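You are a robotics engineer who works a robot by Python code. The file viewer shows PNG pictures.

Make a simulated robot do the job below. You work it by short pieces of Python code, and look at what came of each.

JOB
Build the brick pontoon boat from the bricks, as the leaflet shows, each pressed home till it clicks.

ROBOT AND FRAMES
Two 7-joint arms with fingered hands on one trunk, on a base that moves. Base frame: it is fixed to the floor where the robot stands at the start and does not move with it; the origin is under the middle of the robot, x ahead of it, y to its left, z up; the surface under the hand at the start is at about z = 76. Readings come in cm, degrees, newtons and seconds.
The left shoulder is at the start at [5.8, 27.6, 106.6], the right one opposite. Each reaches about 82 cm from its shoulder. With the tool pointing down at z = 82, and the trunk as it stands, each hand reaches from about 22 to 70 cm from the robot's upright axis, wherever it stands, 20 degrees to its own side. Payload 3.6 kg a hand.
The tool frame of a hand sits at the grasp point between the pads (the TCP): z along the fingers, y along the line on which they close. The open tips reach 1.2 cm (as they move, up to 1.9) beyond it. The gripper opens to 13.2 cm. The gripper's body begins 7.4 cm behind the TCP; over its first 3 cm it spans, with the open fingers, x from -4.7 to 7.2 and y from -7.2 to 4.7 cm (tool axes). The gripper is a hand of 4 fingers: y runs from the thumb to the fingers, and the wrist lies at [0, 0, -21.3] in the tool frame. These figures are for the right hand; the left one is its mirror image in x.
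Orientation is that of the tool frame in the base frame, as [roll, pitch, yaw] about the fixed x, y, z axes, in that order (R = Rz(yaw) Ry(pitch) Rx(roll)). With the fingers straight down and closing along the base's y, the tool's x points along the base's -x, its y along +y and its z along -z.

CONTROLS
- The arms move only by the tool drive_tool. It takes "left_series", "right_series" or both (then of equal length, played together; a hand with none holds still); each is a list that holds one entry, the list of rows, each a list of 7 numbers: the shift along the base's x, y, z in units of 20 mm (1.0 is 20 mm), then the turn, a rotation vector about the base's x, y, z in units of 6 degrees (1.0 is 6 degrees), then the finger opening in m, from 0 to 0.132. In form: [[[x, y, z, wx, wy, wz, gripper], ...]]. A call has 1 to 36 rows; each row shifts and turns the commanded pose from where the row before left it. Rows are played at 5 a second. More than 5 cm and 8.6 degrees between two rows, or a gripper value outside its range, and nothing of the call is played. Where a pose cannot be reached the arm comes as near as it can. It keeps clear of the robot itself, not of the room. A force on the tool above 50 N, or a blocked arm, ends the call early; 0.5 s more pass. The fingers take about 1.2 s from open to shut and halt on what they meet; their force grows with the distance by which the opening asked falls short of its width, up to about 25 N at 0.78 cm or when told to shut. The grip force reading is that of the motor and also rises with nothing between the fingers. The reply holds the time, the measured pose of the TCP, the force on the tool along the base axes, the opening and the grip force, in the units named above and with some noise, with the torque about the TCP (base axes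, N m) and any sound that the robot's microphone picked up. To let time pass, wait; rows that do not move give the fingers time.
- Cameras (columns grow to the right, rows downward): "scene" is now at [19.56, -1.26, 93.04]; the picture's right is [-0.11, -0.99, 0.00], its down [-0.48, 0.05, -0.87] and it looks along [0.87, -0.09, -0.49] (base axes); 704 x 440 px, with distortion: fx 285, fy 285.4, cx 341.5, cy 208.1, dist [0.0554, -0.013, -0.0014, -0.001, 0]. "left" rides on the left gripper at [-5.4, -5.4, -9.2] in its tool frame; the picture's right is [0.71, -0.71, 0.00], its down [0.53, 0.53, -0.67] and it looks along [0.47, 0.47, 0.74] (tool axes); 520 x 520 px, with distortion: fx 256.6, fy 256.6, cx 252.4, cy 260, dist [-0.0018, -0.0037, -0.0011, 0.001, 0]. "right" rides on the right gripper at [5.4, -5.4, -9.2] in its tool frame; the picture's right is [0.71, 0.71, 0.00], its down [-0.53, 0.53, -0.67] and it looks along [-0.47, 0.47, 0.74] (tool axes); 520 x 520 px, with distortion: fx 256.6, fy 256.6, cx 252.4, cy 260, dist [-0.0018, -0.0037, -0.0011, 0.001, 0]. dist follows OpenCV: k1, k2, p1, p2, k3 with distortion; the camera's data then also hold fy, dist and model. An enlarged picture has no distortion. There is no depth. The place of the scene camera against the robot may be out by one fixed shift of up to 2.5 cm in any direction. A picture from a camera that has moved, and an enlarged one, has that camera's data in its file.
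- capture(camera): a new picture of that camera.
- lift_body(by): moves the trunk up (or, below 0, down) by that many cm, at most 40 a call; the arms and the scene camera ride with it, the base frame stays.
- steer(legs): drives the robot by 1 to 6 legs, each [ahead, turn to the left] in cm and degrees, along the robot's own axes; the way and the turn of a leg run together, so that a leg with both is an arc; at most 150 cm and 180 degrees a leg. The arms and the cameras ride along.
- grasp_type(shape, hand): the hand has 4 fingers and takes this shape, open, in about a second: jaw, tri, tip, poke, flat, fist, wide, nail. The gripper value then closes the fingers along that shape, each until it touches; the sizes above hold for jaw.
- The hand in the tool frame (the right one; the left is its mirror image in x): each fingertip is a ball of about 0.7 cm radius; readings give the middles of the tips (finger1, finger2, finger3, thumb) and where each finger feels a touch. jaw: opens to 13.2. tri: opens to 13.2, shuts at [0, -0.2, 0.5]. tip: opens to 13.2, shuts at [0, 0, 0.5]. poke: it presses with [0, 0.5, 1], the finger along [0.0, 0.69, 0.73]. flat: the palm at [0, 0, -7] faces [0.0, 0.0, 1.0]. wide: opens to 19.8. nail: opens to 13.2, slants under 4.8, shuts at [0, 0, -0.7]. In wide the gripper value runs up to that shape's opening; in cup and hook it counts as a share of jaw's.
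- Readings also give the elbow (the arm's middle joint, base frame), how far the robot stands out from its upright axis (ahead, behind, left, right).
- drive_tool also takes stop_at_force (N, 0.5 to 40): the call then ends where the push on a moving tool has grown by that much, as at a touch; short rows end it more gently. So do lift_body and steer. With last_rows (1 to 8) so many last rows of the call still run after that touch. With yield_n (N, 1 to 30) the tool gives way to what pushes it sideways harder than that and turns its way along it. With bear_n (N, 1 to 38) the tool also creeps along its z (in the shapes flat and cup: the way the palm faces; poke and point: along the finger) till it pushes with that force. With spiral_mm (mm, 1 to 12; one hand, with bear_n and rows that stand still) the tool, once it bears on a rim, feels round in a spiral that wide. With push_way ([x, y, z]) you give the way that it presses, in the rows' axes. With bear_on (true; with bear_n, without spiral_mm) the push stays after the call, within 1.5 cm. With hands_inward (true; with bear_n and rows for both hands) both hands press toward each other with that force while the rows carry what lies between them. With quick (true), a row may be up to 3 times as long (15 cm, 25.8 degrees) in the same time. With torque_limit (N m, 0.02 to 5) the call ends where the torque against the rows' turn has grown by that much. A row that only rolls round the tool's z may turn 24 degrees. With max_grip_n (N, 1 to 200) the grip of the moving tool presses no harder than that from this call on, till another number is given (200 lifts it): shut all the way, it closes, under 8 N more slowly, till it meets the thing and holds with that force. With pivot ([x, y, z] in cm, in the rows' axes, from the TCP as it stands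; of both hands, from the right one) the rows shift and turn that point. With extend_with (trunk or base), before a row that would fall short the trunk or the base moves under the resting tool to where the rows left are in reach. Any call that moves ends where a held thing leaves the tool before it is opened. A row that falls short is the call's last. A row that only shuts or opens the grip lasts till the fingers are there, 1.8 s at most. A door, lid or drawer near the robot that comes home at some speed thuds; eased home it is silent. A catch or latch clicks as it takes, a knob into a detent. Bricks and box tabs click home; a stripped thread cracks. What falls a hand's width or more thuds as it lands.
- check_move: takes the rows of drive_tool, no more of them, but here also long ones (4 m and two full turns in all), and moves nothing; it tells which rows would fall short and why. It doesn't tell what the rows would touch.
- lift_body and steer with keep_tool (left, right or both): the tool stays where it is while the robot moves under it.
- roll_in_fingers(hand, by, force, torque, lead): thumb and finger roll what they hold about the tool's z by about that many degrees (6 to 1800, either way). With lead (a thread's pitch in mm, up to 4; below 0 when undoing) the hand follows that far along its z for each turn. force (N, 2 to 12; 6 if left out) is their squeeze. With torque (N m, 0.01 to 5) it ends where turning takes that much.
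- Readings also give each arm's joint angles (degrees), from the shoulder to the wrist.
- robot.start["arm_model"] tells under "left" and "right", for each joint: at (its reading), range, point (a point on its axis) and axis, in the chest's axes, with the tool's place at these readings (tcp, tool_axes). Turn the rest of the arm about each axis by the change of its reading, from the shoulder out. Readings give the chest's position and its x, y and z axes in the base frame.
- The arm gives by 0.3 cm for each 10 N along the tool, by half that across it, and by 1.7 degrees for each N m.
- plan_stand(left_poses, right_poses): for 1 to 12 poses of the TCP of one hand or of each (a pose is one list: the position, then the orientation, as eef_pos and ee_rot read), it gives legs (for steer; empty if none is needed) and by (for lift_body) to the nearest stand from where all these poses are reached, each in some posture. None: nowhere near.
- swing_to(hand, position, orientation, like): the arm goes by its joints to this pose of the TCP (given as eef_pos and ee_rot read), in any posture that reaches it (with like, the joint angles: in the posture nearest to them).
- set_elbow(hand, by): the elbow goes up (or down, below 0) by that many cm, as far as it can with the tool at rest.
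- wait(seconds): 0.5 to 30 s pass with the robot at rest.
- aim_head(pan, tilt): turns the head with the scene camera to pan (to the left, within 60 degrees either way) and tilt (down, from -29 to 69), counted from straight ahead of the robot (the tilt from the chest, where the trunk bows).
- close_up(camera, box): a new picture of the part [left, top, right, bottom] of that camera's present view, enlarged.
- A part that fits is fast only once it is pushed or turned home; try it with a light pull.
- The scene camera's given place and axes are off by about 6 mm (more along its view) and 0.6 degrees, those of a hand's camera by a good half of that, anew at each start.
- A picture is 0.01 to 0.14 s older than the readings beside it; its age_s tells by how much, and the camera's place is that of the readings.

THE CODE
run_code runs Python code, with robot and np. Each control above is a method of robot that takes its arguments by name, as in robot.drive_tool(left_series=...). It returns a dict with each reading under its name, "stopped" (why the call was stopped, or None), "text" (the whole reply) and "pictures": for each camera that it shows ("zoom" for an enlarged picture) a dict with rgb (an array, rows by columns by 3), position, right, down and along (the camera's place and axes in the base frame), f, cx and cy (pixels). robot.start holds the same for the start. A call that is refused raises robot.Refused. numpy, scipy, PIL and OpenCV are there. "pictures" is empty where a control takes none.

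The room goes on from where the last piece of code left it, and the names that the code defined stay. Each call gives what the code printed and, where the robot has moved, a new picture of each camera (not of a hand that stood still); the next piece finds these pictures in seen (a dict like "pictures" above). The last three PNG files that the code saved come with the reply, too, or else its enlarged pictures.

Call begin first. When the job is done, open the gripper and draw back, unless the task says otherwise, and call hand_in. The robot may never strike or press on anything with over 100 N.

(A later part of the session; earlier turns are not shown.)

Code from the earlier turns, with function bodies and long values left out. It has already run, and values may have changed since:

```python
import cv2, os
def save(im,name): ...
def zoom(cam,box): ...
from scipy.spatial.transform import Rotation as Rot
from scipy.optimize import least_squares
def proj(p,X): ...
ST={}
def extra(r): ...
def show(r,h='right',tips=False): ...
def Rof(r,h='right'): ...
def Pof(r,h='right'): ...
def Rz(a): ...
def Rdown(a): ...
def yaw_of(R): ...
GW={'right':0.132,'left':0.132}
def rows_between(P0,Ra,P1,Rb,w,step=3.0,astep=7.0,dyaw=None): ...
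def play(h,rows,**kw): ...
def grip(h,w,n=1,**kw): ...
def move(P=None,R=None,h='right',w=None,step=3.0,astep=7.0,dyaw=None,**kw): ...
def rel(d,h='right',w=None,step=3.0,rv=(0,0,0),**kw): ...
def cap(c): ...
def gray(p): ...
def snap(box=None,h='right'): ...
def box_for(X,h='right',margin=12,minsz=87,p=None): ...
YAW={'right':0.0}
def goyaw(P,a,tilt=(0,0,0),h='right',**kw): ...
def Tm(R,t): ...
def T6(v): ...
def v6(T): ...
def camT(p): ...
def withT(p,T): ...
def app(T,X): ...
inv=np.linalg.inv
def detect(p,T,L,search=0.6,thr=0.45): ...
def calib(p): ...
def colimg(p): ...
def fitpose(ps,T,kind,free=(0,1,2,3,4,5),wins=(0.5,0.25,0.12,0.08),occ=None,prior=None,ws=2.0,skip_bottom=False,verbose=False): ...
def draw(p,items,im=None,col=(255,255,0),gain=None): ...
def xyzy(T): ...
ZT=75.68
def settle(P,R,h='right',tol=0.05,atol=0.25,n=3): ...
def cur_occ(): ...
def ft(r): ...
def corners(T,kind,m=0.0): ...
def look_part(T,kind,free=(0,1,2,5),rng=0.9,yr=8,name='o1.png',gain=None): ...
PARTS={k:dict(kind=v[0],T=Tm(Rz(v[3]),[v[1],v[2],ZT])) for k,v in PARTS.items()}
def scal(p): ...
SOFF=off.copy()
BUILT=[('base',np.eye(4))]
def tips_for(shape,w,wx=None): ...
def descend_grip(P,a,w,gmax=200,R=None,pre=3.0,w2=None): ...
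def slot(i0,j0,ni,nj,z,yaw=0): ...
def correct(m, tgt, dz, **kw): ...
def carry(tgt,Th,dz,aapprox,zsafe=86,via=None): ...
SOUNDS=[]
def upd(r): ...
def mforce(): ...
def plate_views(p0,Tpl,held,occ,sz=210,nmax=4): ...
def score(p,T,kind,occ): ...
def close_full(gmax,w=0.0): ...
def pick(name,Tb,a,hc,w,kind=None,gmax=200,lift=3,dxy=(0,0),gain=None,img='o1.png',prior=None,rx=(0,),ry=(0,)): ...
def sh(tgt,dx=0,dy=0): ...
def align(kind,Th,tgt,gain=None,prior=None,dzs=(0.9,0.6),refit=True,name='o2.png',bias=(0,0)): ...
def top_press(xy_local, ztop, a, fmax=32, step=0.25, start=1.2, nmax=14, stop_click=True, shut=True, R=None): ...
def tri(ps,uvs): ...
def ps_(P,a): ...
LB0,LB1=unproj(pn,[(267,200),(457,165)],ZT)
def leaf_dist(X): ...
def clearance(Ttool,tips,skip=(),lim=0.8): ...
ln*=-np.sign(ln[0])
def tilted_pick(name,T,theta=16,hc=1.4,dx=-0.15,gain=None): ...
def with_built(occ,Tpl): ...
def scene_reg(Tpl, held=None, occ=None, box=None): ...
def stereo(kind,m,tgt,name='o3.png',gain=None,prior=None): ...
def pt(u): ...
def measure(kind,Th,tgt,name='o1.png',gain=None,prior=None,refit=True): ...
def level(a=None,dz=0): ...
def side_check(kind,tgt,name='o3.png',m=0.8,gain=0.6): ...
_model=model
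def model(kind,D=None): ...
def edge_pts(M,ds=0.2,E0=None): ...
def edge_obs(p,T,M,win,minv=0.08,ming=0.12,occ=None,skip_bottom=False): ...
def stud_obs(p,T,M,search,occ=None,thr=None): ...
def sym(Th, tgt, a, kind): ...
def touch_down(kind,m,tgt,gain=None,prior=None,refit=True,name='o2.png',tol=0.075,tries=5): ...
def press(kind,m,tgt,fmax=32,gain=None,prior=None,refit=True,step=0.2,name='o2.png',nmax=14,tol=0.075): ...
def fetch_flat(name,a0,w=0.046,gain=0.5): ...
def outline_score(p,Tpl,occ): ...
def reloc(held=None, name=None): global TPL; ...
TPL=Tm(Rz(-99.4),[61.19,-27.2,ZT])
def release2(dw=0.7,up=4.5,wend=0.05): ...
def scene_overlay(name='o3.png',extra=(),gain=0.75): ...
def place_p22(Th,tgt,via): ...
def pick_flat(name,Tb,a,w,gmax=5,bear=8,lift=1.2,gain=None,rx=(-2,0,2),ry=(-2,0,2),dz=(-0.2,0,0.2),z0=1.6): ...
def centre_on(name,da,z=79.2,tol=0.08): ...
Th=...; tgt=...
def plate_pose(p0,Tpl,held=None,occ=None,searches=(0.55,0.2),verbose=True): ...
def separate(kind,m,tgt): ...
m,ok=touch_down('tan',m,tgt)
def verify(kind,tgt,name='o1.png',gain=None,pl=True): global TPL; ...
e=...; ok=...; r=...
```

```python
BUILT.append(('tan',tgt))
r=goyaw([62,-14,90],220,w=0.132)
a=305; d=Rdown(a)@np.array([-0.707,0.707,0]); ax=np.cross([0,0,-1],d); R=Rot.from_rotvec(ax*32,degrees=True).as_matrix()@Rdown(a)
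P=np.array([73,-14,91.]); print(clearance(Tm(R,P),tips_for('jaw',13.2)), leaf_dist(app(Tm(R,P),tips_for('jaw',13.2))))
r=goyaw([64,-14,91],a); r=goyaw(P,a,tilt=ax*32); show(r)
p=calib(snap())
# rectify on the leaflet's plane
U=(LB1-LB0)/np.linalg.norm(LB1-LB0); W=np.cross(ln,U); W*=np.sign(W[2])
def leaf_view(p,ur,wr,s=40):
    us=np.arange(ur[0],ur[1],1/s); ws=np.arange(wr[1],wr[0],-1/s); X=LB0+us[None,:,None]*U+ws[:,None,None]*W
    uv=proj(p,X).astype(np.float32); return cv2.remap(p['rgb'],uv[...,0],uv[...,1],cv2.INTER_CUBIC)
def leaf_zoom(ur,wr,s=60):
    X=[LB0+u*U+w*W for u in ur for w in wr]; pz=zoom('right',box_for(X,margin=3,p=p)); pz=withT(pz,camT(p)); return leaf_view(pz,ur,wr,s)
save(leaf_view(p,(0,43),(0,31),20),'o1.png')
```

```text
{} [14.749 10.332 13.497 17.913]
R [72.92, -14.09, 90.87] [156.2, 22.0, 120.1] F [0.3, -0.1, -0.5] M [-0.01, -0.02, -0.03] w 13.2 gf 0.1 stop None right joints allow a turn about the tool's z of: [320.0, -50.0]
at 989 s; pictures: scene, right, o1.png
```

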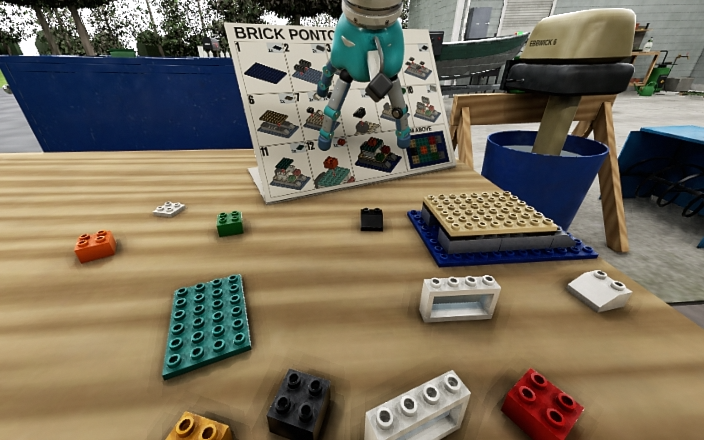

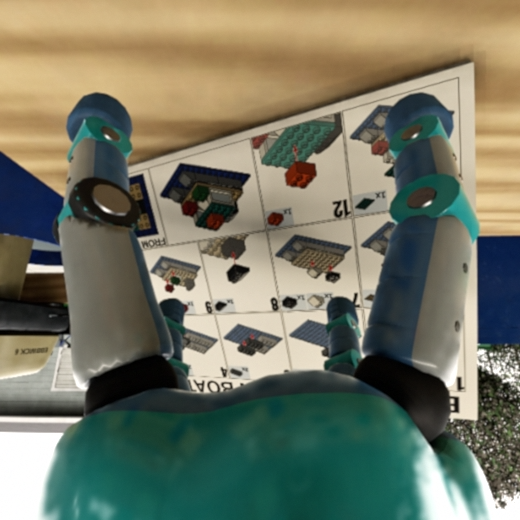

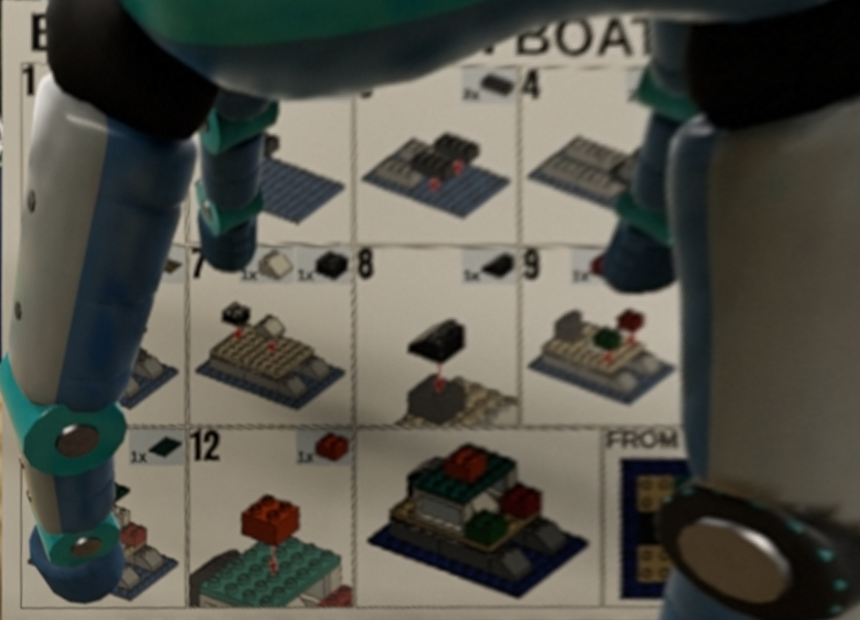

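```python
i7=leaf_zoom((9.3,17.8),(9.6,18.8),90); i9=leaf_zoom((26,34.3),(9.6,18.8),90); iF=leaf_zoom((17.8,30.2),(0.6,9.7),80)
save(i7,'o1.png'); save(i9,'o2.png'); save(iF,'o3.png')
```

```text
at 989 s; pictures: o1.png, o2.png, o3.png
```

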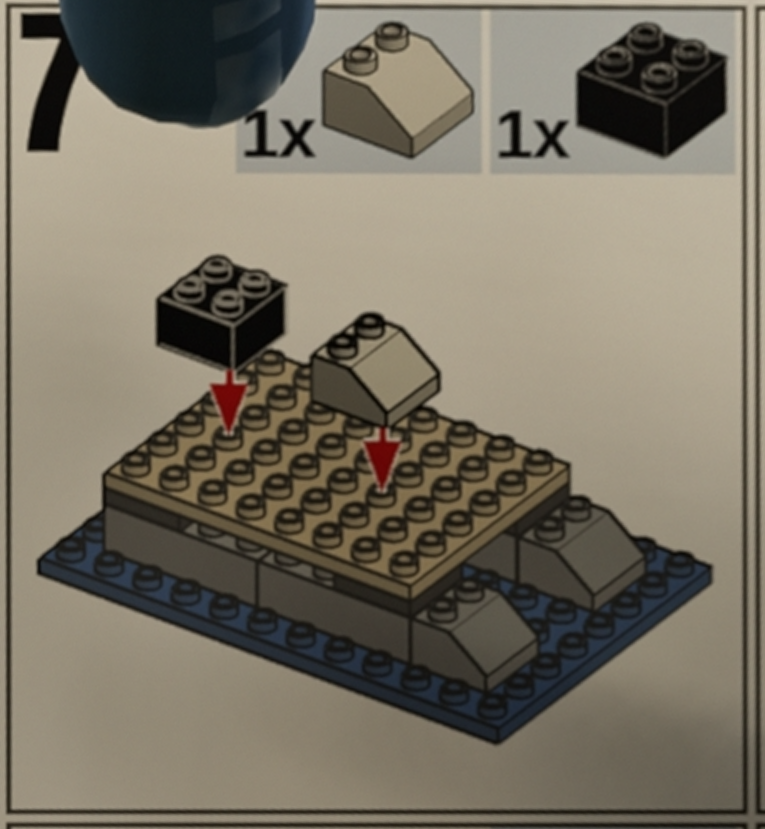

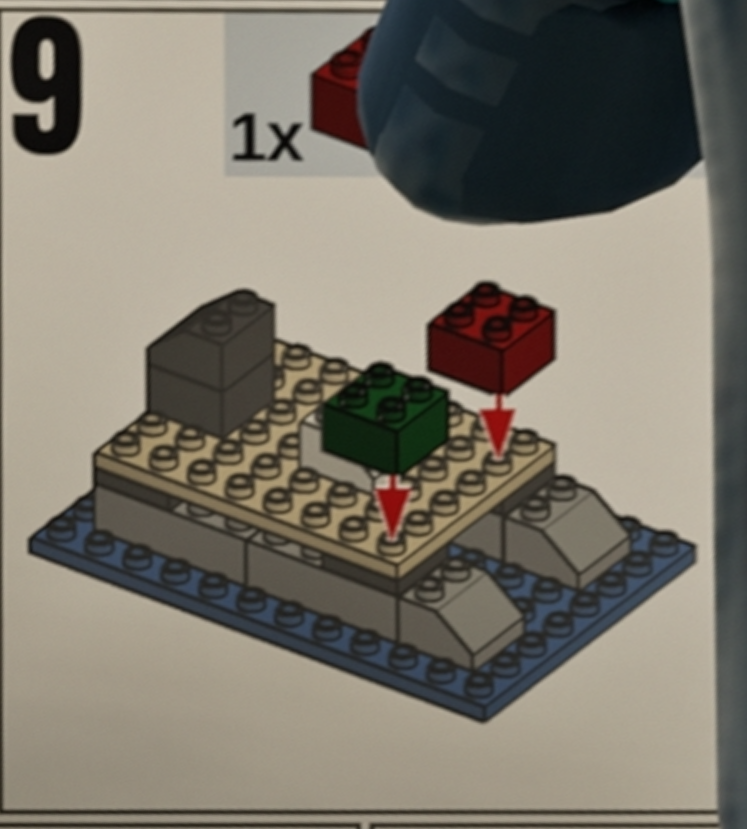

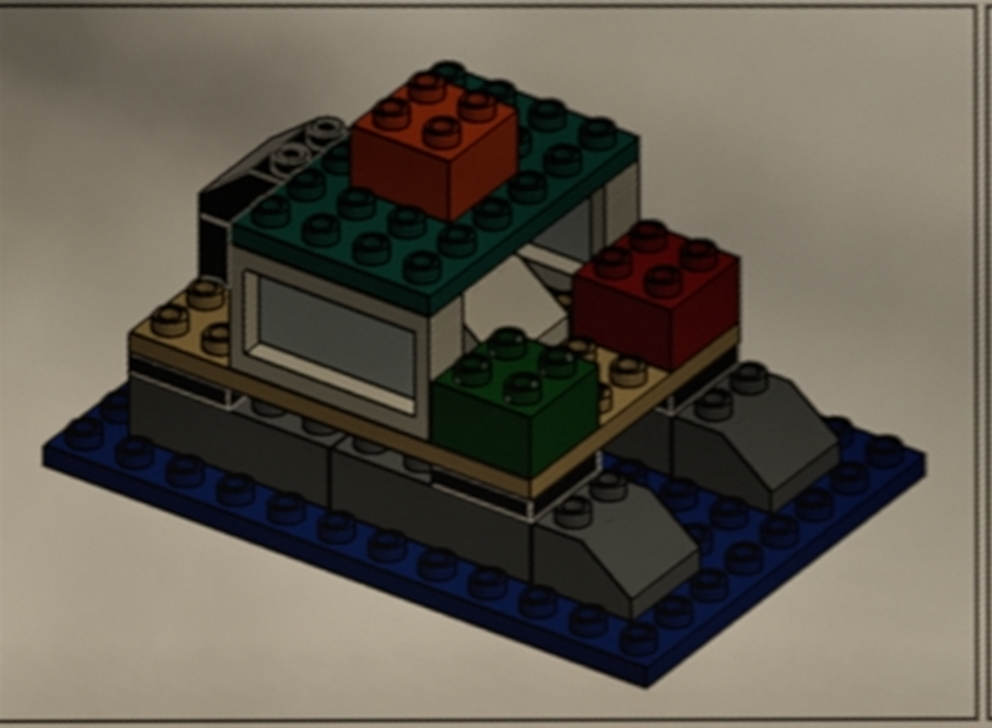

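```python
r=goyaw([62,-16,90],290)
r=upd(robot.grasp_type(shape='tip',hand='right')); GW['right']=0.132
def chk(P,a,h='right'):
    cur=yaw_of(Rof(ST,h)); cur=cur+360*round((YAW.get(h,0)-cur)/360)
    rows=rows_between(Pof(ST,h),Rof(ST,h),P,Rdown(a),GW[h],step=10,astep=25,dyaw=a-cur)
    t=robot.check_move(**{h+'_series':[[[float(v) for v in x] for x in rows]]})['text']; t=t.split('right fingertips')[0].strip(); print(P,a,t[:300]); return t.startswith('every')
Tb=PARTS['sw']['T']
for a in(270.6,90.6):
    chk([48.4,-31.4,83],a); chk([48.4,-31.4,77.8],a)
print(clearance(Tm(Rdown(270.6),[48.4,-31.6,77.8]),tips_for('tip',5.2)),clearance(Tm(Rdown(270.6),[48.4,-31.6,77.8]),tips_for('tiph',3),skip=['sw']))
for k in('k','red','w1','w2'): 
    T=PARTS[k]['T']; chk([round(T[0,3],1),round(T[1,3],1),78],170)
print(ST['chest position'])
```

```text
[48.4, -31.4, 83] 270.6 right hand would fall short: row 3 (row 3: joint 1, 4 at its end (1 is at the shoulder); short by 5.8 cm and 5.0 degrees; the last pose is in reach with the trunk moved by 5.0 cm; with extend_with the robot looks for a place from which the rows are in reach)
[48.4, -31.4, 77.8] 270.6 every row is in reach
[48.4, -31.4, 83] 90.6 right hand would fall short: row 6, 7, 8 (row 6: joint 1, 4 at its end (1 is at the shoulder); short by 1.0 cm and 8.0 degrees; the last pose is in reach with the trunk moved by 5.0 cm; with extend_with the robot looks for a place from which the rows are in reach)
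[48.4, -31.4, 77.8] 90.6 every row is in reach
{} {}
[np.float64(44.8), np.float64(-1.7), 78] 170 every row is in reach
[np.float64(40.7), np.float64(-16.9), 78] 170 right hand would fall short: row 3, 4, 5 (row 3: joint 4, 6 at its end (1 is at the shoulder); short by 4.6 cm and 22.0 degrees; the last pose is in reach with the trunk moved by 10.0 cm; with extend_with the robot looks for a place from which the rows are in reach)
[np.float64(41.5), np.float64(-8.3), 78] 170 right hand would fall short: row 3, 4, 5 (row 3: joint 4, 6 at its end (1 is at the shoulder); short by 1.7 cm and 8.0 degrees; the last pose is in reach with the trunk moved by 5.0 cm; with extend_with the robot looks for a place from which the rows are in reach)
[np.float64(49.5), np.float64(-16.6), 78] 170 right hand would fall short: row 5 (row 5: joint 4, 6 at its end (1 is at the shoulder); short by 2.4 cm and 16.0 degrees; the last pose is in reach with the trunk moved by 5.0 cm; with extend_with the robot looks for a place from which the rows are in reach)
[14.28, -1.71, 110.74]
at 992 s; pictures: scene, right
```

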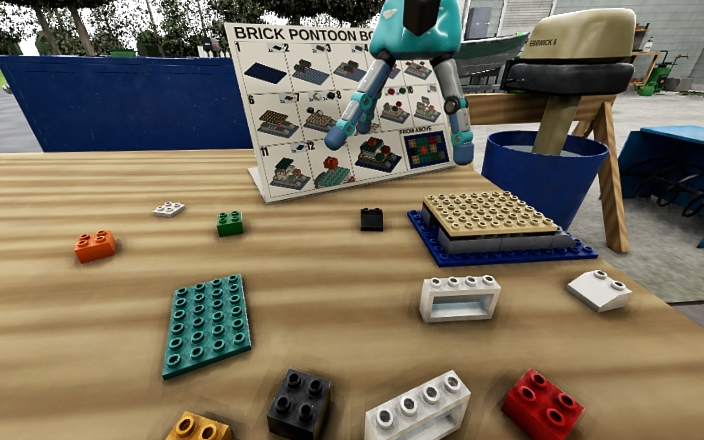

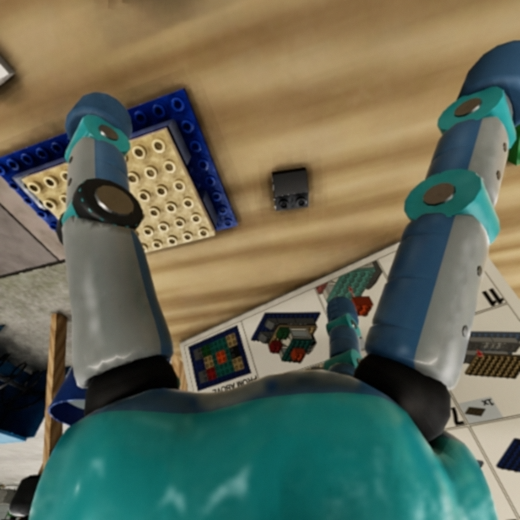

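```python
r=goyaw([66,-18,90],200,w=0.055)
r=upd(robot.steer(legs=[[-8,0]])); print(r['robot x, y, heading'],r['stopped'],extra(r))
r=upd(robot.aim_head(pan=-48,tilt=24))
r=goyaw([61,-27,87],125); reloc(); print(xyzy(TPL)); scene_overlay()
for P,a in[([48.4,-31.4,83],270),([48.4,-31.4,78],270),([48.4,-31.4,83],90),([44.8,-1.7,82],150),([40.7,-16.9,82],112),([41.5,-8.3,85],100),([49.5,-16.6,85],170),([71,5.7,78],185)]: chk(P,a)
```

```text
[6.3, -6.4, 31.3] None 
  plate n=62/62 med=0.09 [ 60.76 -29.07  75.68  -0.08  -0.01 -98.98]  outline [((0, 0), 231), ((1, 0), 154), ((-1, 0), 148)]
[ 60.76 -29.07  75.68   0.     0.   -98.98]
  scene 67 0.1
[48.4, -31.4, 83] 270 every row is in reach
[48.4, -31.4, 78] 270 every row is in reach
[48.4, -31.4, 83] 90 every row is in reach
[44.8, -1.7, 82] 150 every row is in reach
[40.7, -16.9, 82] 112 right hand would fall short: row 3 (row 3: joint 4, 6 at its end (1 is at the shoulder); short by 5.4 cm and 3.0 degrees; the last pose is in reach with the trunk moved by 5.0 cm; with extend_with the robot looks for a place from which the rows are in reach)
[41.5, -8.3, 85] 100 every row is in reach
[49.5, -16.6, 85] 170 every row is in reach
[71, 5.7, 78] 185 every row is in reach
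at 1000 s; pictures: scene, right, left, o3.png
```

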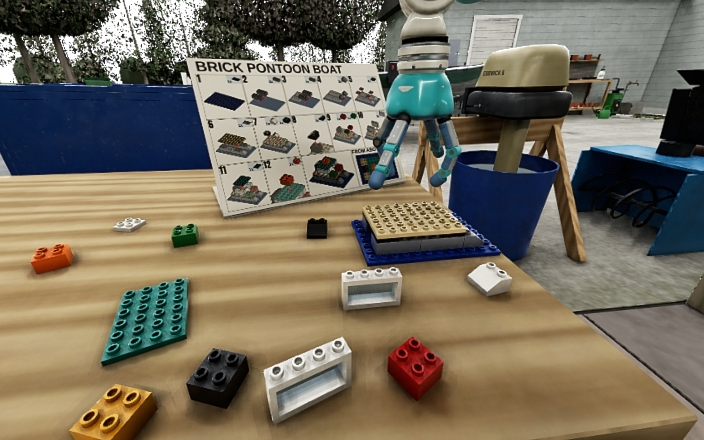

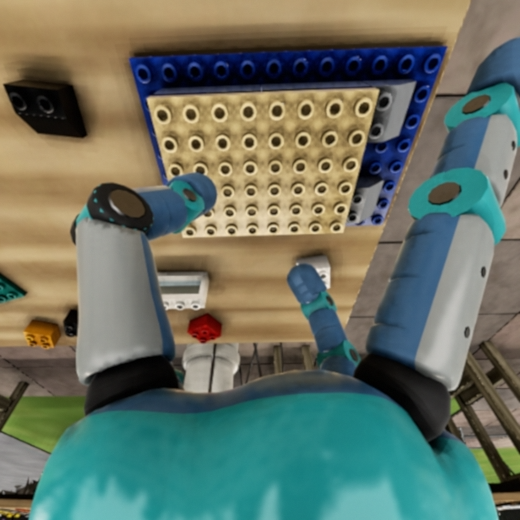

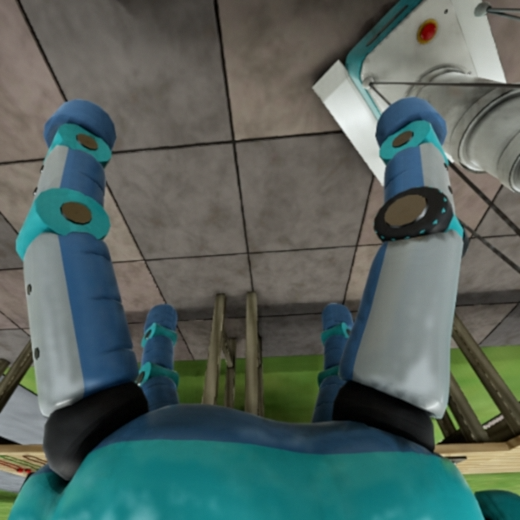

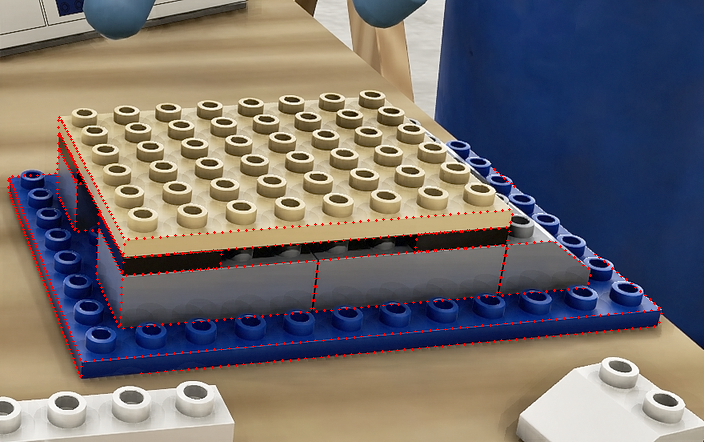

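```python
CIRC=True; THR=0.35
def fetch(name,a0,hc,w,gmax=200,dxy=(0,0),gain=None,z=83,steps=90,shape='jaw',zs=86,ry=(0,),rx=(0,),lift=4):
    Tb=PARTS[name]['T']; kind=PARTS[name]['kind']; y=xyzy(Tb)[5]; a=y+steps*round((a0-y)/steps)
    if Pof(ST)[2]<zs-0.3: rel([0,0,zs-Pof(ST)[2]])
    r=goyaw([Tb[0,3],Tb[1,3],zs],a,w=max(w,0.056))
    if r['stopped']: show(r); return None
    r=move([Tb[0,3],Tb[1,3],z],Rdown(a),stop_at_force=5)
    if r['stopped']: show(r); return None
    Tb,p=look_part(Tb,kind,name=None,free=(0,1,2,5)); PARTS[name]['T']=Tb; y=xyzy(Tb)[5]; a=y+steps*round((a-y)/steps)
    P=app(Tb,[dxy[0],dxy[1],0]); P[2]=ZT+hc+0.5-0.27
    c=clearance(Tm(Rdown(a),P),tips_for(shape,w*100),skip=[name])
    if shape=='tip': c.update({k+'h':v for k,v in clearance(Tm(Rdown(a),P),tips_for('tiph',3),skip=[name]).items()})
    print(name,'yaw',a,c)
    if min([v for k,v in c.items() if not k.startswith('table')]+[9])<0.1: return None
    return pick(name,Tb,a,hc,w,gmax=gmax,dxy=dxy,gain=gain,ry=ry,rx=rx,lift=lift)
r=goyaw([54,-30,87],200)
Th=fetch('sw',270,1.62,0.052,gmax=22,dxy=(-0.3,0),steps=180,shape='tip',ry=(-3,0,3))
if Th is not None:
    tgt=slot(5,3,2,2,3.84)
    print(clearance(TPL@tgt@inv(Th),ST['right_fingertips']))
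    carry(tgt,Th,1.8,81,zsafe=85,via=((56,-29,85),170))
    m,ok=align('slope',Th,tgt); print(ok)
```

```text
slope {'ne': [179], 'ns': [2], 'med': 0.041, 'inl': 0.98}
[ 48.23 -31.27  75.66   0.     0.    89.87]
sw yaw 269.87 {'table': 0.6, 'tableh': 0.6}
R [48.27, -31.62, 77.71] [179.9, -0.3, 90.0] F [-0.1, -0.3, 0.4] M [0.02, 0.0, 0.0] w 5.08 gf 0.0 stop None right joints allow a turn about the tool's z of: [270.0, -70.0]
[[7.75, -0.03, 0.3], [-0.04, 2.1, 0.42], [-7.53, 0.07, 0.41], [0.01, -1.67, 0.35]] 2.95 22.1 [None, [-0.01, 1.77, 0.42], None, [-0.06, -1.43, 0.33]]
[[7.66, -0.03, 0.45], [-0.04, 2.1, 0.42], [-7.53, 0.07, 0.41], [0.01, -1.67, 0.35]] 2.95 21.8 [None, [-0.02, 1.8, 0.52], None, [-0.02, -1.43, 0.35]]
in hand 142.8 [2] 0.98 [   0.3     0.22    1.97 -179.96   -0.3    -0.05] change [-0.05 -0.26  0.08 -0.06  0.    0.19]
{'B11tan': 0.41}
yaw 80.96620099831199
R [60.9, -28.82, 83.4] [179.8, -0.5, -99.0] F [-0.2, 0.2, -0.2] M [0.01, 0.01, 0.02] w 2.89 gf 22.0 stop None right_touch: [-, [-0.03, 1.65, 0.4], -, [-0.09, -1.4, 0.37]] | right joints allow a turn about the tool's z of: [100.0, -240.0]
  plate n=41/42 med=0.11 [ 60.71 -29.06  75.71  -0.08   0.02 -98.95] scene n=61 0.11
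    held [160, 165] [2, 2] 0.94 [  0.32   0.17   1.96 179.93   0.03   0.16]  ERR [ 0.06 -0.02  1.91 -0.09 -0.55 -0.21]
  plate n=41/42 med=0.12 [ 60.83 -29.16  75.71  -0.2    0.08 -99.06] scene n=50 0.12
    held [159, 165] [2, 2] 0.92 [  0.32   0.17   1.96 179.92  -0.05   0.11]  ERR [ 0.03 -0.03  0.78  0.01 -0.03  0.34]
  plate n=42/43 med=0.10 [ 60.77 -29.05  75.69  -0.16  -0.   -98.94] scene n=50 0.14
    held [163, 163] [2, 2] 0.94 [  0.32   0.17   1.96 179.94   0.03   0.12]  ERR [-0.02  0.03  0.6   0.   -0.12 -0.18]
True
at 1030 s; pictures: scene, right, o1.png, o2.png
```

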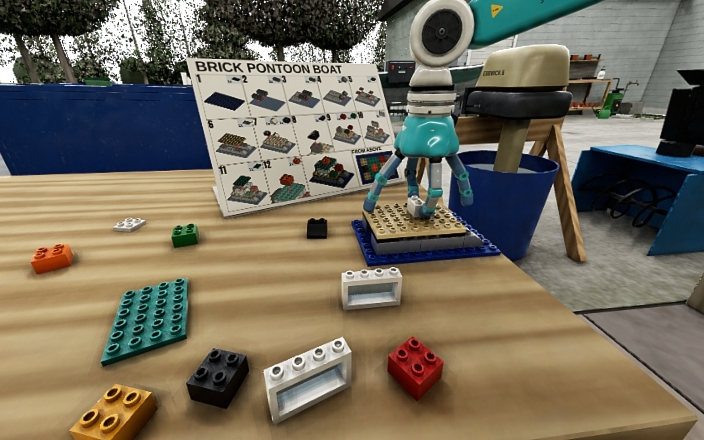

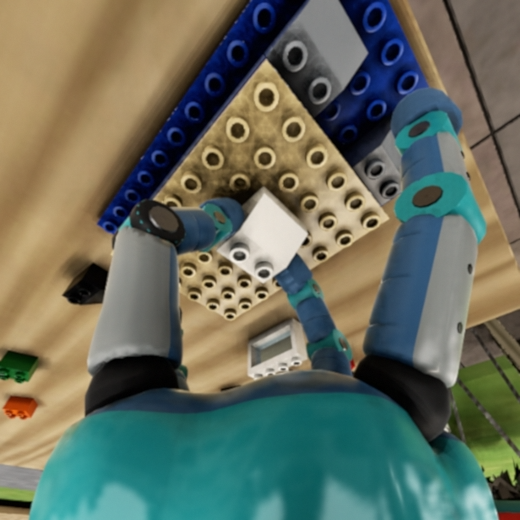

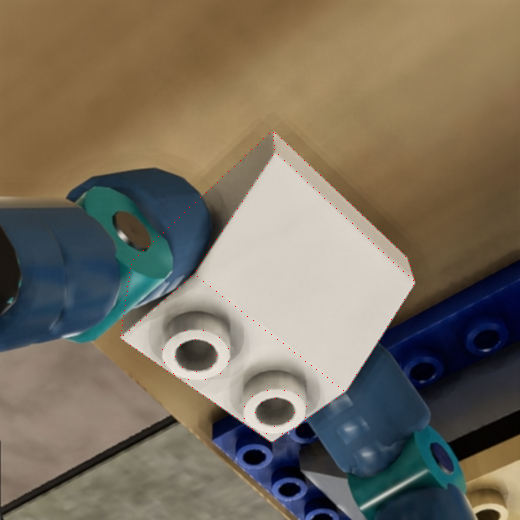

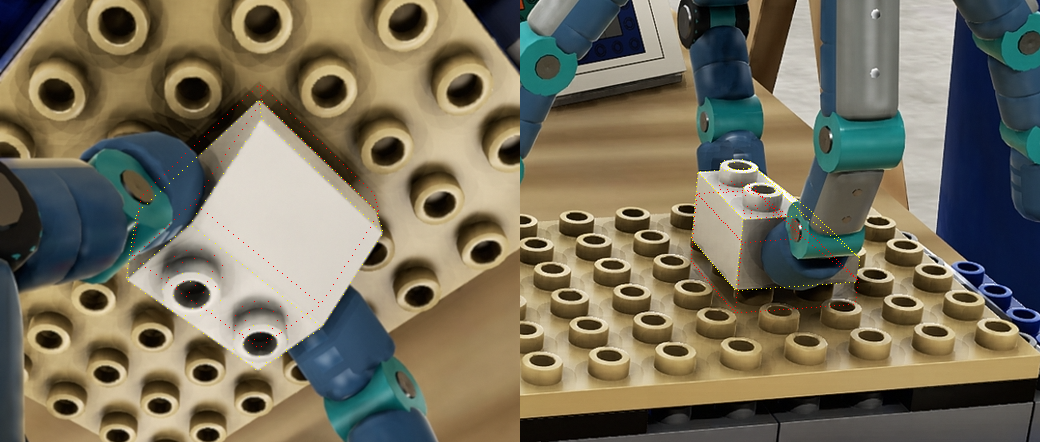

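```python
def finish(kind,m,tgt,ok,dx=0.0,fmax=27,gain=None,apress=125,dw=0.7):
    if not ok and (np.hypot(*m['err'][:2])>0.1 or m['err'][2]>0.42): print('not on its studs'); return False
    release2(dw=dw,up=5.0)
    if ST['right_shape']!='jaw':
        r=level(None,1.5); r=upd(robot.grasp_type(shape='jaw',hand='right')); GW['right']=0.132
    top=tgt[2,3]+model(kind)['h']+0.41
    if not ok:
        r=goyaw(app(TPL,[tgt[0,3],tgt[1,3],top+5.5]),apress,w=0.075); reloc(); e=verify(kind,tgt,name=None)
        if np.hypot(e[0],e[1])>0.12: print('moved'); return False
        ok=top_press(app(tgt,[dx,0,0])[:2],top,apress,fmax=fmax); r=rel([0,0,2.5],w=0.075)
    else: r=goyaw(app(TPL,[tgt[0,3],tgt[1,3],top+5.5]),apress,w=0.075); reloc()
    e=verify(kind,tgt,name='o3.png',gain=gain); print('clicked',ok,xyzy(TPL))
    if ok: BUILT.append((kind,tgt))
    return ok
m,ok=press('slope',m,tgt,fmax=14); print(ok)
finish('slope',m,tgt,ok,dx=-0.15)
```

```text
plate n=43/44 med=0.11 [ 60.81 -29.01  75.71  -0.12   0.   -99.06] scene n=49 0.11
    held [164, 164] [2, 2] 0.93 [  0.36   0.15   1.92 179.62   2.    -0.07]  ERR [ 0.01 -0.01  0.32 -0.26 -2.1   0.12]
    F [0.5, 0.1, 1.3] True
  press [(5.7, 81.76), (7.5, 81.69), (9.9, 81.56), (11.6, 81.5), (16.1, 81.45)] [-0.16 -0.3  16.05] 
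  plate n=39/39 med=0.10 [ 60.77 -29.09  75.74  -0.26   0.05 -98.95] scene n=34 0.13
    held [116, 53] [2, 0] 0.84 [  0.35   0.25   1.84 178.94   3.36  -0.16]  ERR [-0.03 -0.06  0.03 -0.5  -3.41  0.16]
False
  unloaded [ 0.05  0.15 -0.03]
[[7.46, 0.02, 0.36], [0.04, 2.38, 0.38], [-7.53, 0.07, 0.41], [-0.02, -2.09, 0.31]] 3.66 0.0 [None, [-0.07, 1.74, 0.36], None, None]
  plate n=49/55 med=0.10 [ 60.77 -29.21  75.7   -0.04  -0.04 -99.07]  outline [((0, 0), 201), ((1, 0), 158), ((-1, 0), 143)]
  plate n=48/49 med=0.10 [ 60.76 -29.2   75.69  -0.02  -0.03 -99.04]
    verify 38 [2, 0] 0.88 [ 0.01  0.01  0.15 -0.38 -2.84 -0.24] corner gaps [0.09 0.07 0.24 0.22]
  touch at 1.55 [-0.1, -1.0, 2.5] True
  press [(5.8, 1.53), (9.5, 1.56), (13.9, 1.39), (20.2, 1.37), (22.5, 1.35), (28.2, 1.48)] [-2.04 -5.25 28.18] 
[[0.62, -0.05, 0.49], [-0.08, 0.49, 0.49], [-0.46, -0.03, 0.58], [0.01, -0.31, 0.54]] 0.01 25.2 None
  plate n=35/40 med=0.09 [ 60.58 -29.06  75.69   0.07  -0.13 -98.92]
    verify 38 [2, 0] 0.9 [ 0.01  0.02  0.17 -0.45 -2.36 -0.25] corner gaps [0.12 0.09 0.25 0.22]
clicked False [ 60.58 -29.06  75.68   0.     0.   -98.92]
at 1069 s; pictures: scene, right, o2.png, o3.png
```

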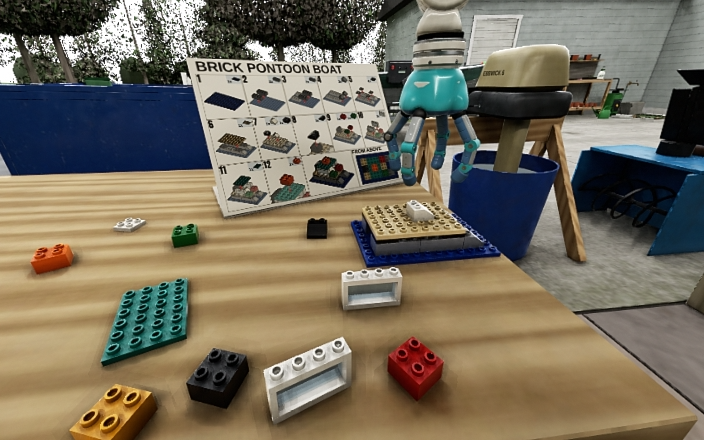

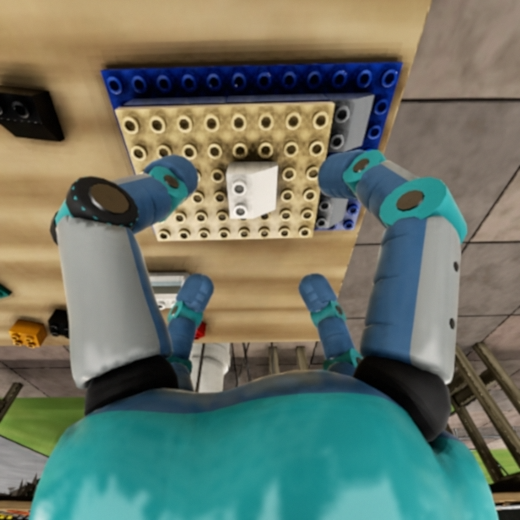

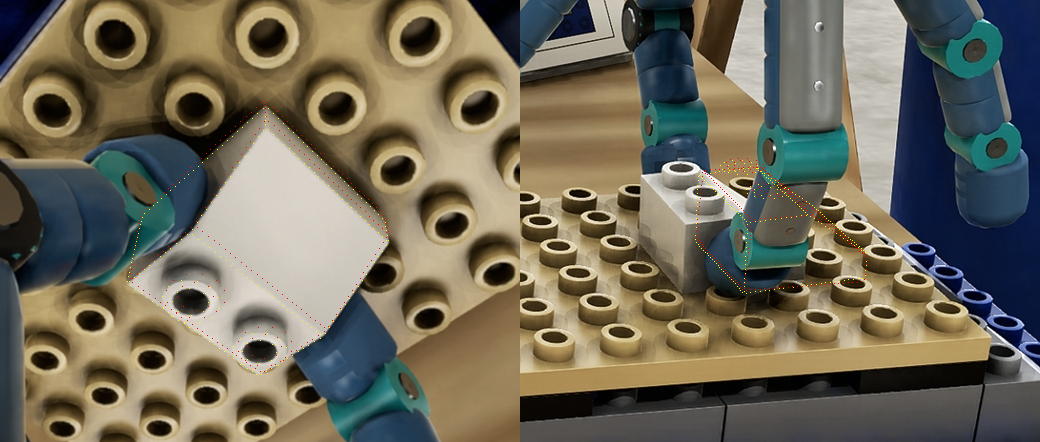

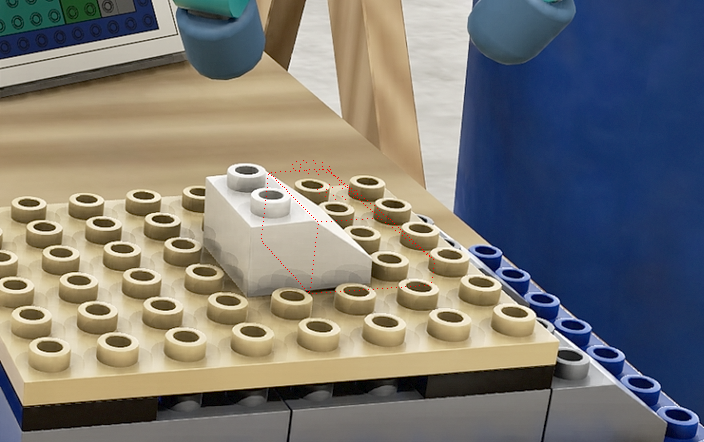

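```python
def recal_scene(show_=True):
    # shift the scene camera's offset so that the model's outline fits
    global SOFF
    occ=cur_occ(); q=scal(cap('scene')); X=np.r_[corners(TPL,'base',1.5),app(TPL,[[0,0,7]])]
    p0=scal(zoom('scene',box_for(X,'scene',margin=2,p=q))); best=None; C=camT(p0); v=TPL[:3,3]-C[:3,3]; v/=np.linalg.norm(v)
    e1=np.cross(v,[0,0,1]); e1/=np.linalg.norm(e1); e2=np.cross(e1,v)
    im=colimg(p0); gx=cv2.Sobel(im,-1,1,0); gy=cv2.Sobel(im,-1,0,1); pts=[];dirs=[]
    for k,T in BUILT:
        M=_model(k); Xe,Dn,N1,N2=edge_pts(M,0.4); c=app(inv(TPL@T),C[:3,3]); vv=c-Xe
        vis=(np.maximum((N1*vv).sum(1),(N2*vv).sum(1))>0)&~with_built(occ,TPL)(app(TPL@T,Xe),C[:3,3])
        pts.append(app(TPL@T,Xe[vis])); dirs.append(Dn[vis]@(TPL@T)[:3,:3].T)
    pts=np.concatenate(pts); dirs=np.concatenate(dirs); t=proj(p0,pts+0.01*dirs)-proj(p0,pts); t/=np.linalg.norm(t,axis=1)[:,None]
    gx=cv2.GaussianBlur(gx,(0,0),1.5); gy=cv2.GaussianBlur(gy,(0,0),1.5)
    for a in np.arange(-2,2.01,0.08):
        for b in np.arange(-1.2,1.21,0.08):
            d=a*e1+b*e2; uv=np.round(proj(p0,pts+d)).astype(int); x=np.clip(uv[:,0],0,im.shape[1]-1); y=np.clip(uv[:,1],0,im.shape[0]-1)
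            s=np.minimum(np.linalg.norm(-gx[y,x]*t[:,1:2]+gy[y,x]*t[:,0:1],axis=1),3).sum()
            if best is None or s>best[0]: best=(s,d)
    SOFF=SOFF+Rz(ST['robot x, y, heading'][2]).T@best[1]; print('  scene shift',best[1].round(2),SOFF)
recal_scene(); e=verify('slope',tgt,name='o1.png')
Tb=TPL@tgt; a=xyzy(Tb)[5]+180; P=Tb[:3,3]+[0,0,2.15]
print(clearance(Tm(Rdown(a),P-[0,0,0.27]),tips_for('jaw',4.6)))
if descend_grip(P,a,0.046,pre=2.5):
    n0=len(SOUNDS); r=close_full(20); print(mforce()); F=np.zeros(3); log=[]
    for k in range(8):
        if len(SOUNDS)>n0: break
        r=play('right',[[F[0]/150/2,F[1]/150/2,-0.1,0,0,0,0]]+[[0,0,0,0,0,0,0]]*3); F=np.array(r.get('right_mean force',r['right_contact_force'])); log.append((F.round(1).tolist(),r['right_eef_pos'][2]))
        if r['stopped'] or F[2]>22: break
    print(log); ft(r); ok=len(SOUNDS)>n0; print(ok)
```

```text
scene shift [ 0.28  0.68 -0.28] [-1.004  0.884  1.341]
  plate n=47/47 med=0.10 [ 60.57 -29.05  75.7   -0.07  -0.01 -98.94]
    verify 55 [2, 2] 0.96 [ 0.03 -0.    0.07  0.11 -3.22 -0.06] corner gaps [-0.02 -0.01  0.16  0.16]
{'B11tan': 0.36}
R [60.47, -29.13, 81.6] [-179.7, 0.1, -98.7] F [-0.8, -0.3, -0.4] M [0.01, 0.01, 0.0] w 4.45 gf 0.0 stop None right joints allow a turn about the tool's z of: [100.0, -240.0]
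[[1.59, 0.1, 0.56], [-0.08, 1.99, 0.57], [-1.97, 0.02, 0.55], [0.0, -1.77, 0.54]] 2.46 19.6 [[1.5, -0.03, 1.13], [0.0, 1.65, 0.51], [-1.58, 0.02, 0.44], [0.07, -1.43, 0.48]]
[ 0.2   0.07 -0.12]
  ** SOUND 1090.5 heard: click
[([-1.3, -1.3, 3.6], 81.56), ([-0.6, -2.5, 7.4], 81.49), ([-0.3, -1.2, 9.7], 81.47), ([-1.3, -1.6, 15.3], 81.44), ([-1.4, -2.0, 17.2], 81.47), ([-2.1, -1.9, 21.3], 81.43)]
[[1.81, 0.01, 0.56], [-0.08, 1.99, 0.57], [-1.97, 0.02, 0.55], [0.0, -1.77, 0.54]] 2.5 20.4 [[1.55, 0.01, 1.03], [0.05, 1.74, 0.55], [-1.62, 0.03, 0.49], [-0.06, -1.48, 0.46]]
True
at 1091 s; pictures: scene, right, o1.png
```

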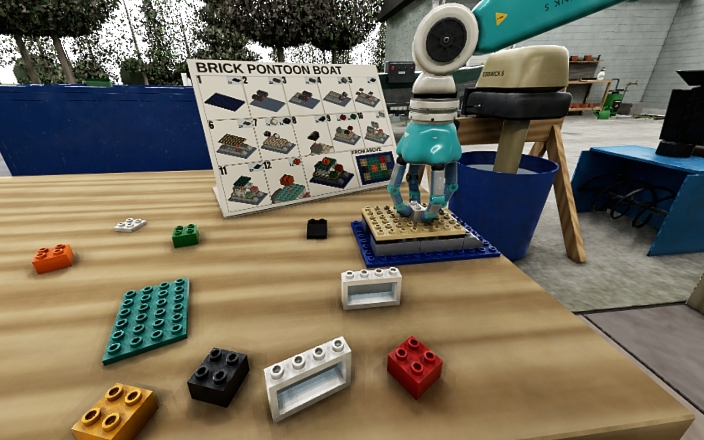

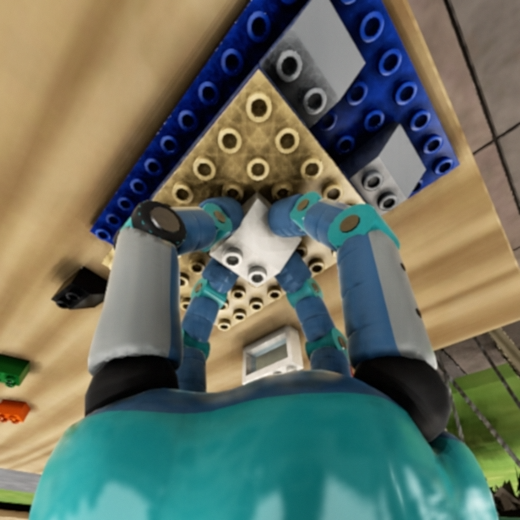

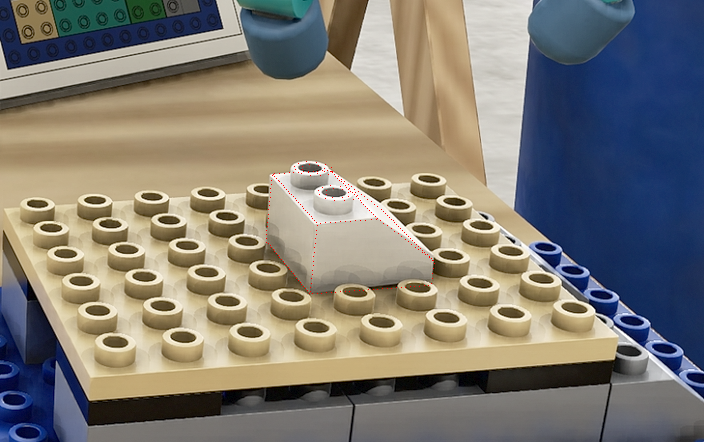

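```python
finish('slope',dict(err=np.zeros(6)),tgt,True,dw=1.0)
THR=0.22
Tb=PARTS['k']['T']; y=xyzy(Tb)[5]
for da in(-10,-5,0,5,10):
    print(da,clearance(Tm(Rdown(y+180+da),np.r_[Tb[:2,3],ZT+1.85]),tips_for('jaw',4.3),skip=['k']))
r=goyaw([52,-8,87],150,w=0.056); r=goyaw([Tb[0,3],Tb[1,3],84.5],y+180); show(r,tips=True)
for k in('k','ye','w1'):
    PARTS[k]['T'],p=look_part(PARTS[k]['T'],PARTS[k]['kind'],name='o1.png' if k=='k' else None,gain=0.5)
Tb=PARTS['k']['T']; y=xyzy(Tb)[5]
print(clearance(Tm(Rdown(y+180),np.r_[Tb[:2,3],ZT+1.85]),tips_for('jaw',4.3),skip=['k']))
```

```text
unloaded [1.08 0.37 1.3 ]
[[2.05, 0.02, 0.5], [0.03, 2.52, 0.48], [-2.47, -0.03, 0.48], [-0.04, -2.31, 0.51]] 3.38 0.0 None
  plate n=49/54 med=0.10 [ 60.28 -29.05  75.67  -0.05  -0.09 -99.04]  outline [((0, 0), 201), ((1, 0), 152), ((-1, 0), 148)]
  plate n=46/47 med=0.10 [ 60.28 -29.06  75.67  -0.05  -0.1  -99.12]
    verify 55 [2, 2] 0.95 [ 0.01 -0.01 -0.   -0.02 -0.23 -0.02] corner gaps [-0.01 -0.01  0.01  0.01]
clicked True [ 60.28 -29.06  75.68   0.     0.   -99.12]
-10 {'w1': -0.92, 'table': 0.6}
-5 {'w1': -0.71, 'table': 0.6}
0 {'w1': -0.46, 'table': 0.6}
5 {'w1': -0.16, 'table': 0.6}
10 {'w1': 0.16, 'table': 0.6}
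R [44.61, -1.73, 84.51] [-179.5, 0.0, -30.4] F [0.0, -0.5, 0.1] M [0.03, 0.01, 0.02] w 5.52 gf 0.1 stop None right joints allow a turn about the tool's z of: [120.0, -230.0]
   tips [[3.51, 0.04, 0.51], [0.01, 3.46, 0.5], [-3.42, -0.03, 0.54], [-0.02, -3.49, 0.46]] q [59.4, 45.6, -57.8, 125.1, -105.9, 100.1, 57.0]
b22 {'ne': [231], 'ns': [3], 'med': 0.103, 'inl': 0.9}
[ 44.36  -1.47  75.64   0.     0.   -31.03]
b22 {'ne': [88], 'ns': [1], 'med': 0.041, 'inl': 0.96}
[ 43.31   5.08  75.65   0.     0.   -30.18]
win {'ne': [89], 'ns': [3], 'med': 0.028, 'inl': 0.97}
[ 41.27  -8.29  75.72   0.     0.   -81.07]
{'w1': -0.65, 'table': 0.6}
at 1106 s; pictures: scene, right, o3.png, o1.png
```

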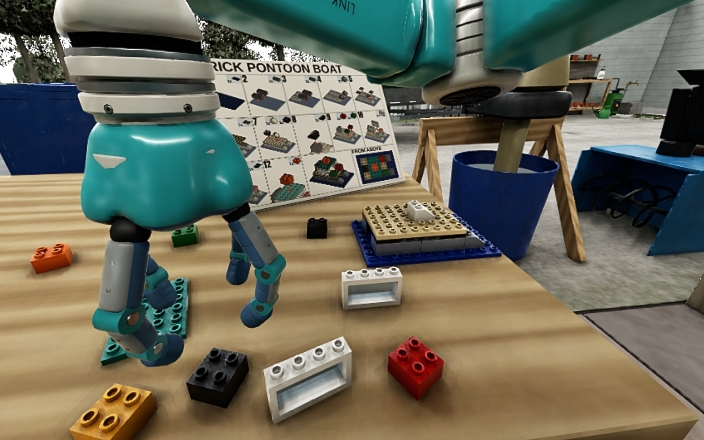

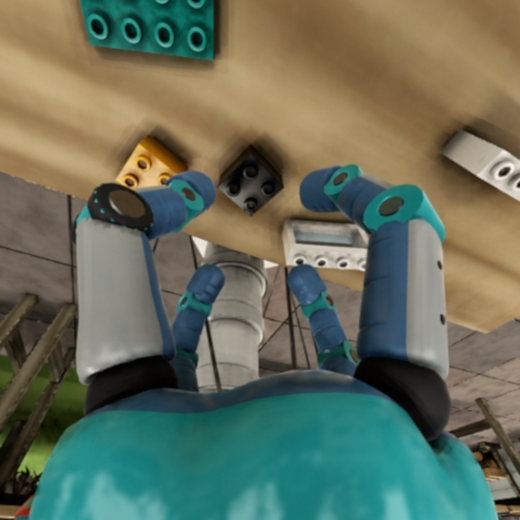

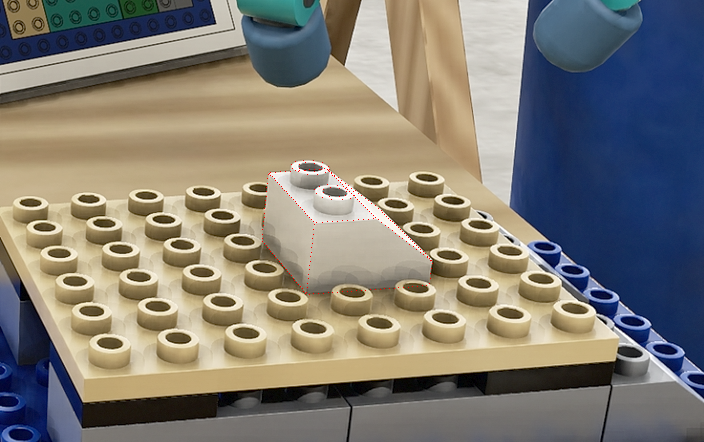

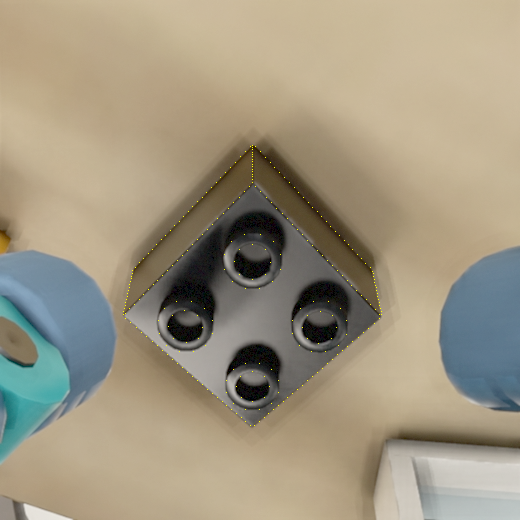

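```python
def drag(name,d,a):
    Tb=PARTS[name]['T']; kind=PARTS[name]['kind']; top=model(kind)['h']+0.41
    r=grip('right',0.0,n=3,max_grip_n=200); P=np.r_[Tb[:2,3],ZT+top+2.3]
    c=clearance(Tm(Rdown(a),P-[0,0,1.0]),tips_for('jaw',0),skip=[name]); print(c)
    if min(list(c.values())+[9])<0.3: return None
    r=goyaw(P+[0,0,1],a); r=settle(P,Rdown(a),tol=0.1,n=2)
    r=rel([0,0,-1.5],step=0.12,stop_at_force=2.5)
    if not r['stopped']: show(r); return None
    r=rel([d[0],d[1],0],step=0.5,bear_n=3); show(r)
    r=rel([0,0,4],step=1); r=grip('right',0.056,n=2)
    T=Tb.copy(); T[:2,3]+=d
    T,p=look_part(T,kind,name='o1.png',free=(0,1,2,5),gain=0.5,yr=15); PARTS[name]['T']=T; return T
T=drag('k',(7,-2.5),y+135)
if T is not None:
    Th=fetch('k',150,1.7,0.046,gmax=200,gain=0.5,zs=83)
```

```text
{}
R [51.54, -3.97, 79.64] [-179.9, -0.1, -76.0] F [-1.3, 0.8, 2.0] M [-0.04, 0.0, 0.03] w 0.0 gf 24.8 stop None right joints allow a turn about the tool's z of: [90.0, -260.0]
b22 {'ne': [206], 'ns': [4], 'med': 0.098, 'inl': 0.86}
[ 51.39  -3.97  75.56   0.     0.   -31.57]
b22 {'ne': [230], 'ns': [4], 'med': 0.113, 'inl': 0.88}
[ 51.46  -3.94  75.51   0.     0.   -31.65]
k yaw 148.35 {'table': 0.68}
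R [51.42, -3.98, 77.83] [179.9, 0.1, -31.7] F [0.5, -0.9, -0.4] M [-0.01, 0.04, 0.02] w 4.44 gf 0.1 stop None right joints allow a turn about the tool's z of: [140.0, -220.0]
[[1.99, -0.05, 0.59], [0.0, 2.1, 0.45], [-2.05, 0.0, 0.48], [-0.06, -1.72, 0.45]] 2.46 20.9 [[1.54, 0.07, 0.5], [0.01, 1.78, 0.52], [-1.57, -0.02, 0.47], [0.02, -1.35, 0.5]]
[[1.99, -0.05, 0.59], [0.0, 2.1, 0.45], [-2.05, 0.0, 0.48], [-0.06, -1.72, 0.45]] 2.46 21.2 [[1.52, 0.0, 0.44], [0.02, 1.71, 0.51], [-1.6, 0.02, 0.47], [-0.03, -1.39, 0.57]]
in hand 123.4 [4] 0.84 [ -0.09   0.23   2.06 179.97   0.21   0.22] change [-0.11 -0.28  0.27 -0.13 -0.11 -0.26]
at 1133 s; pictures: scene, right, o1.png
```

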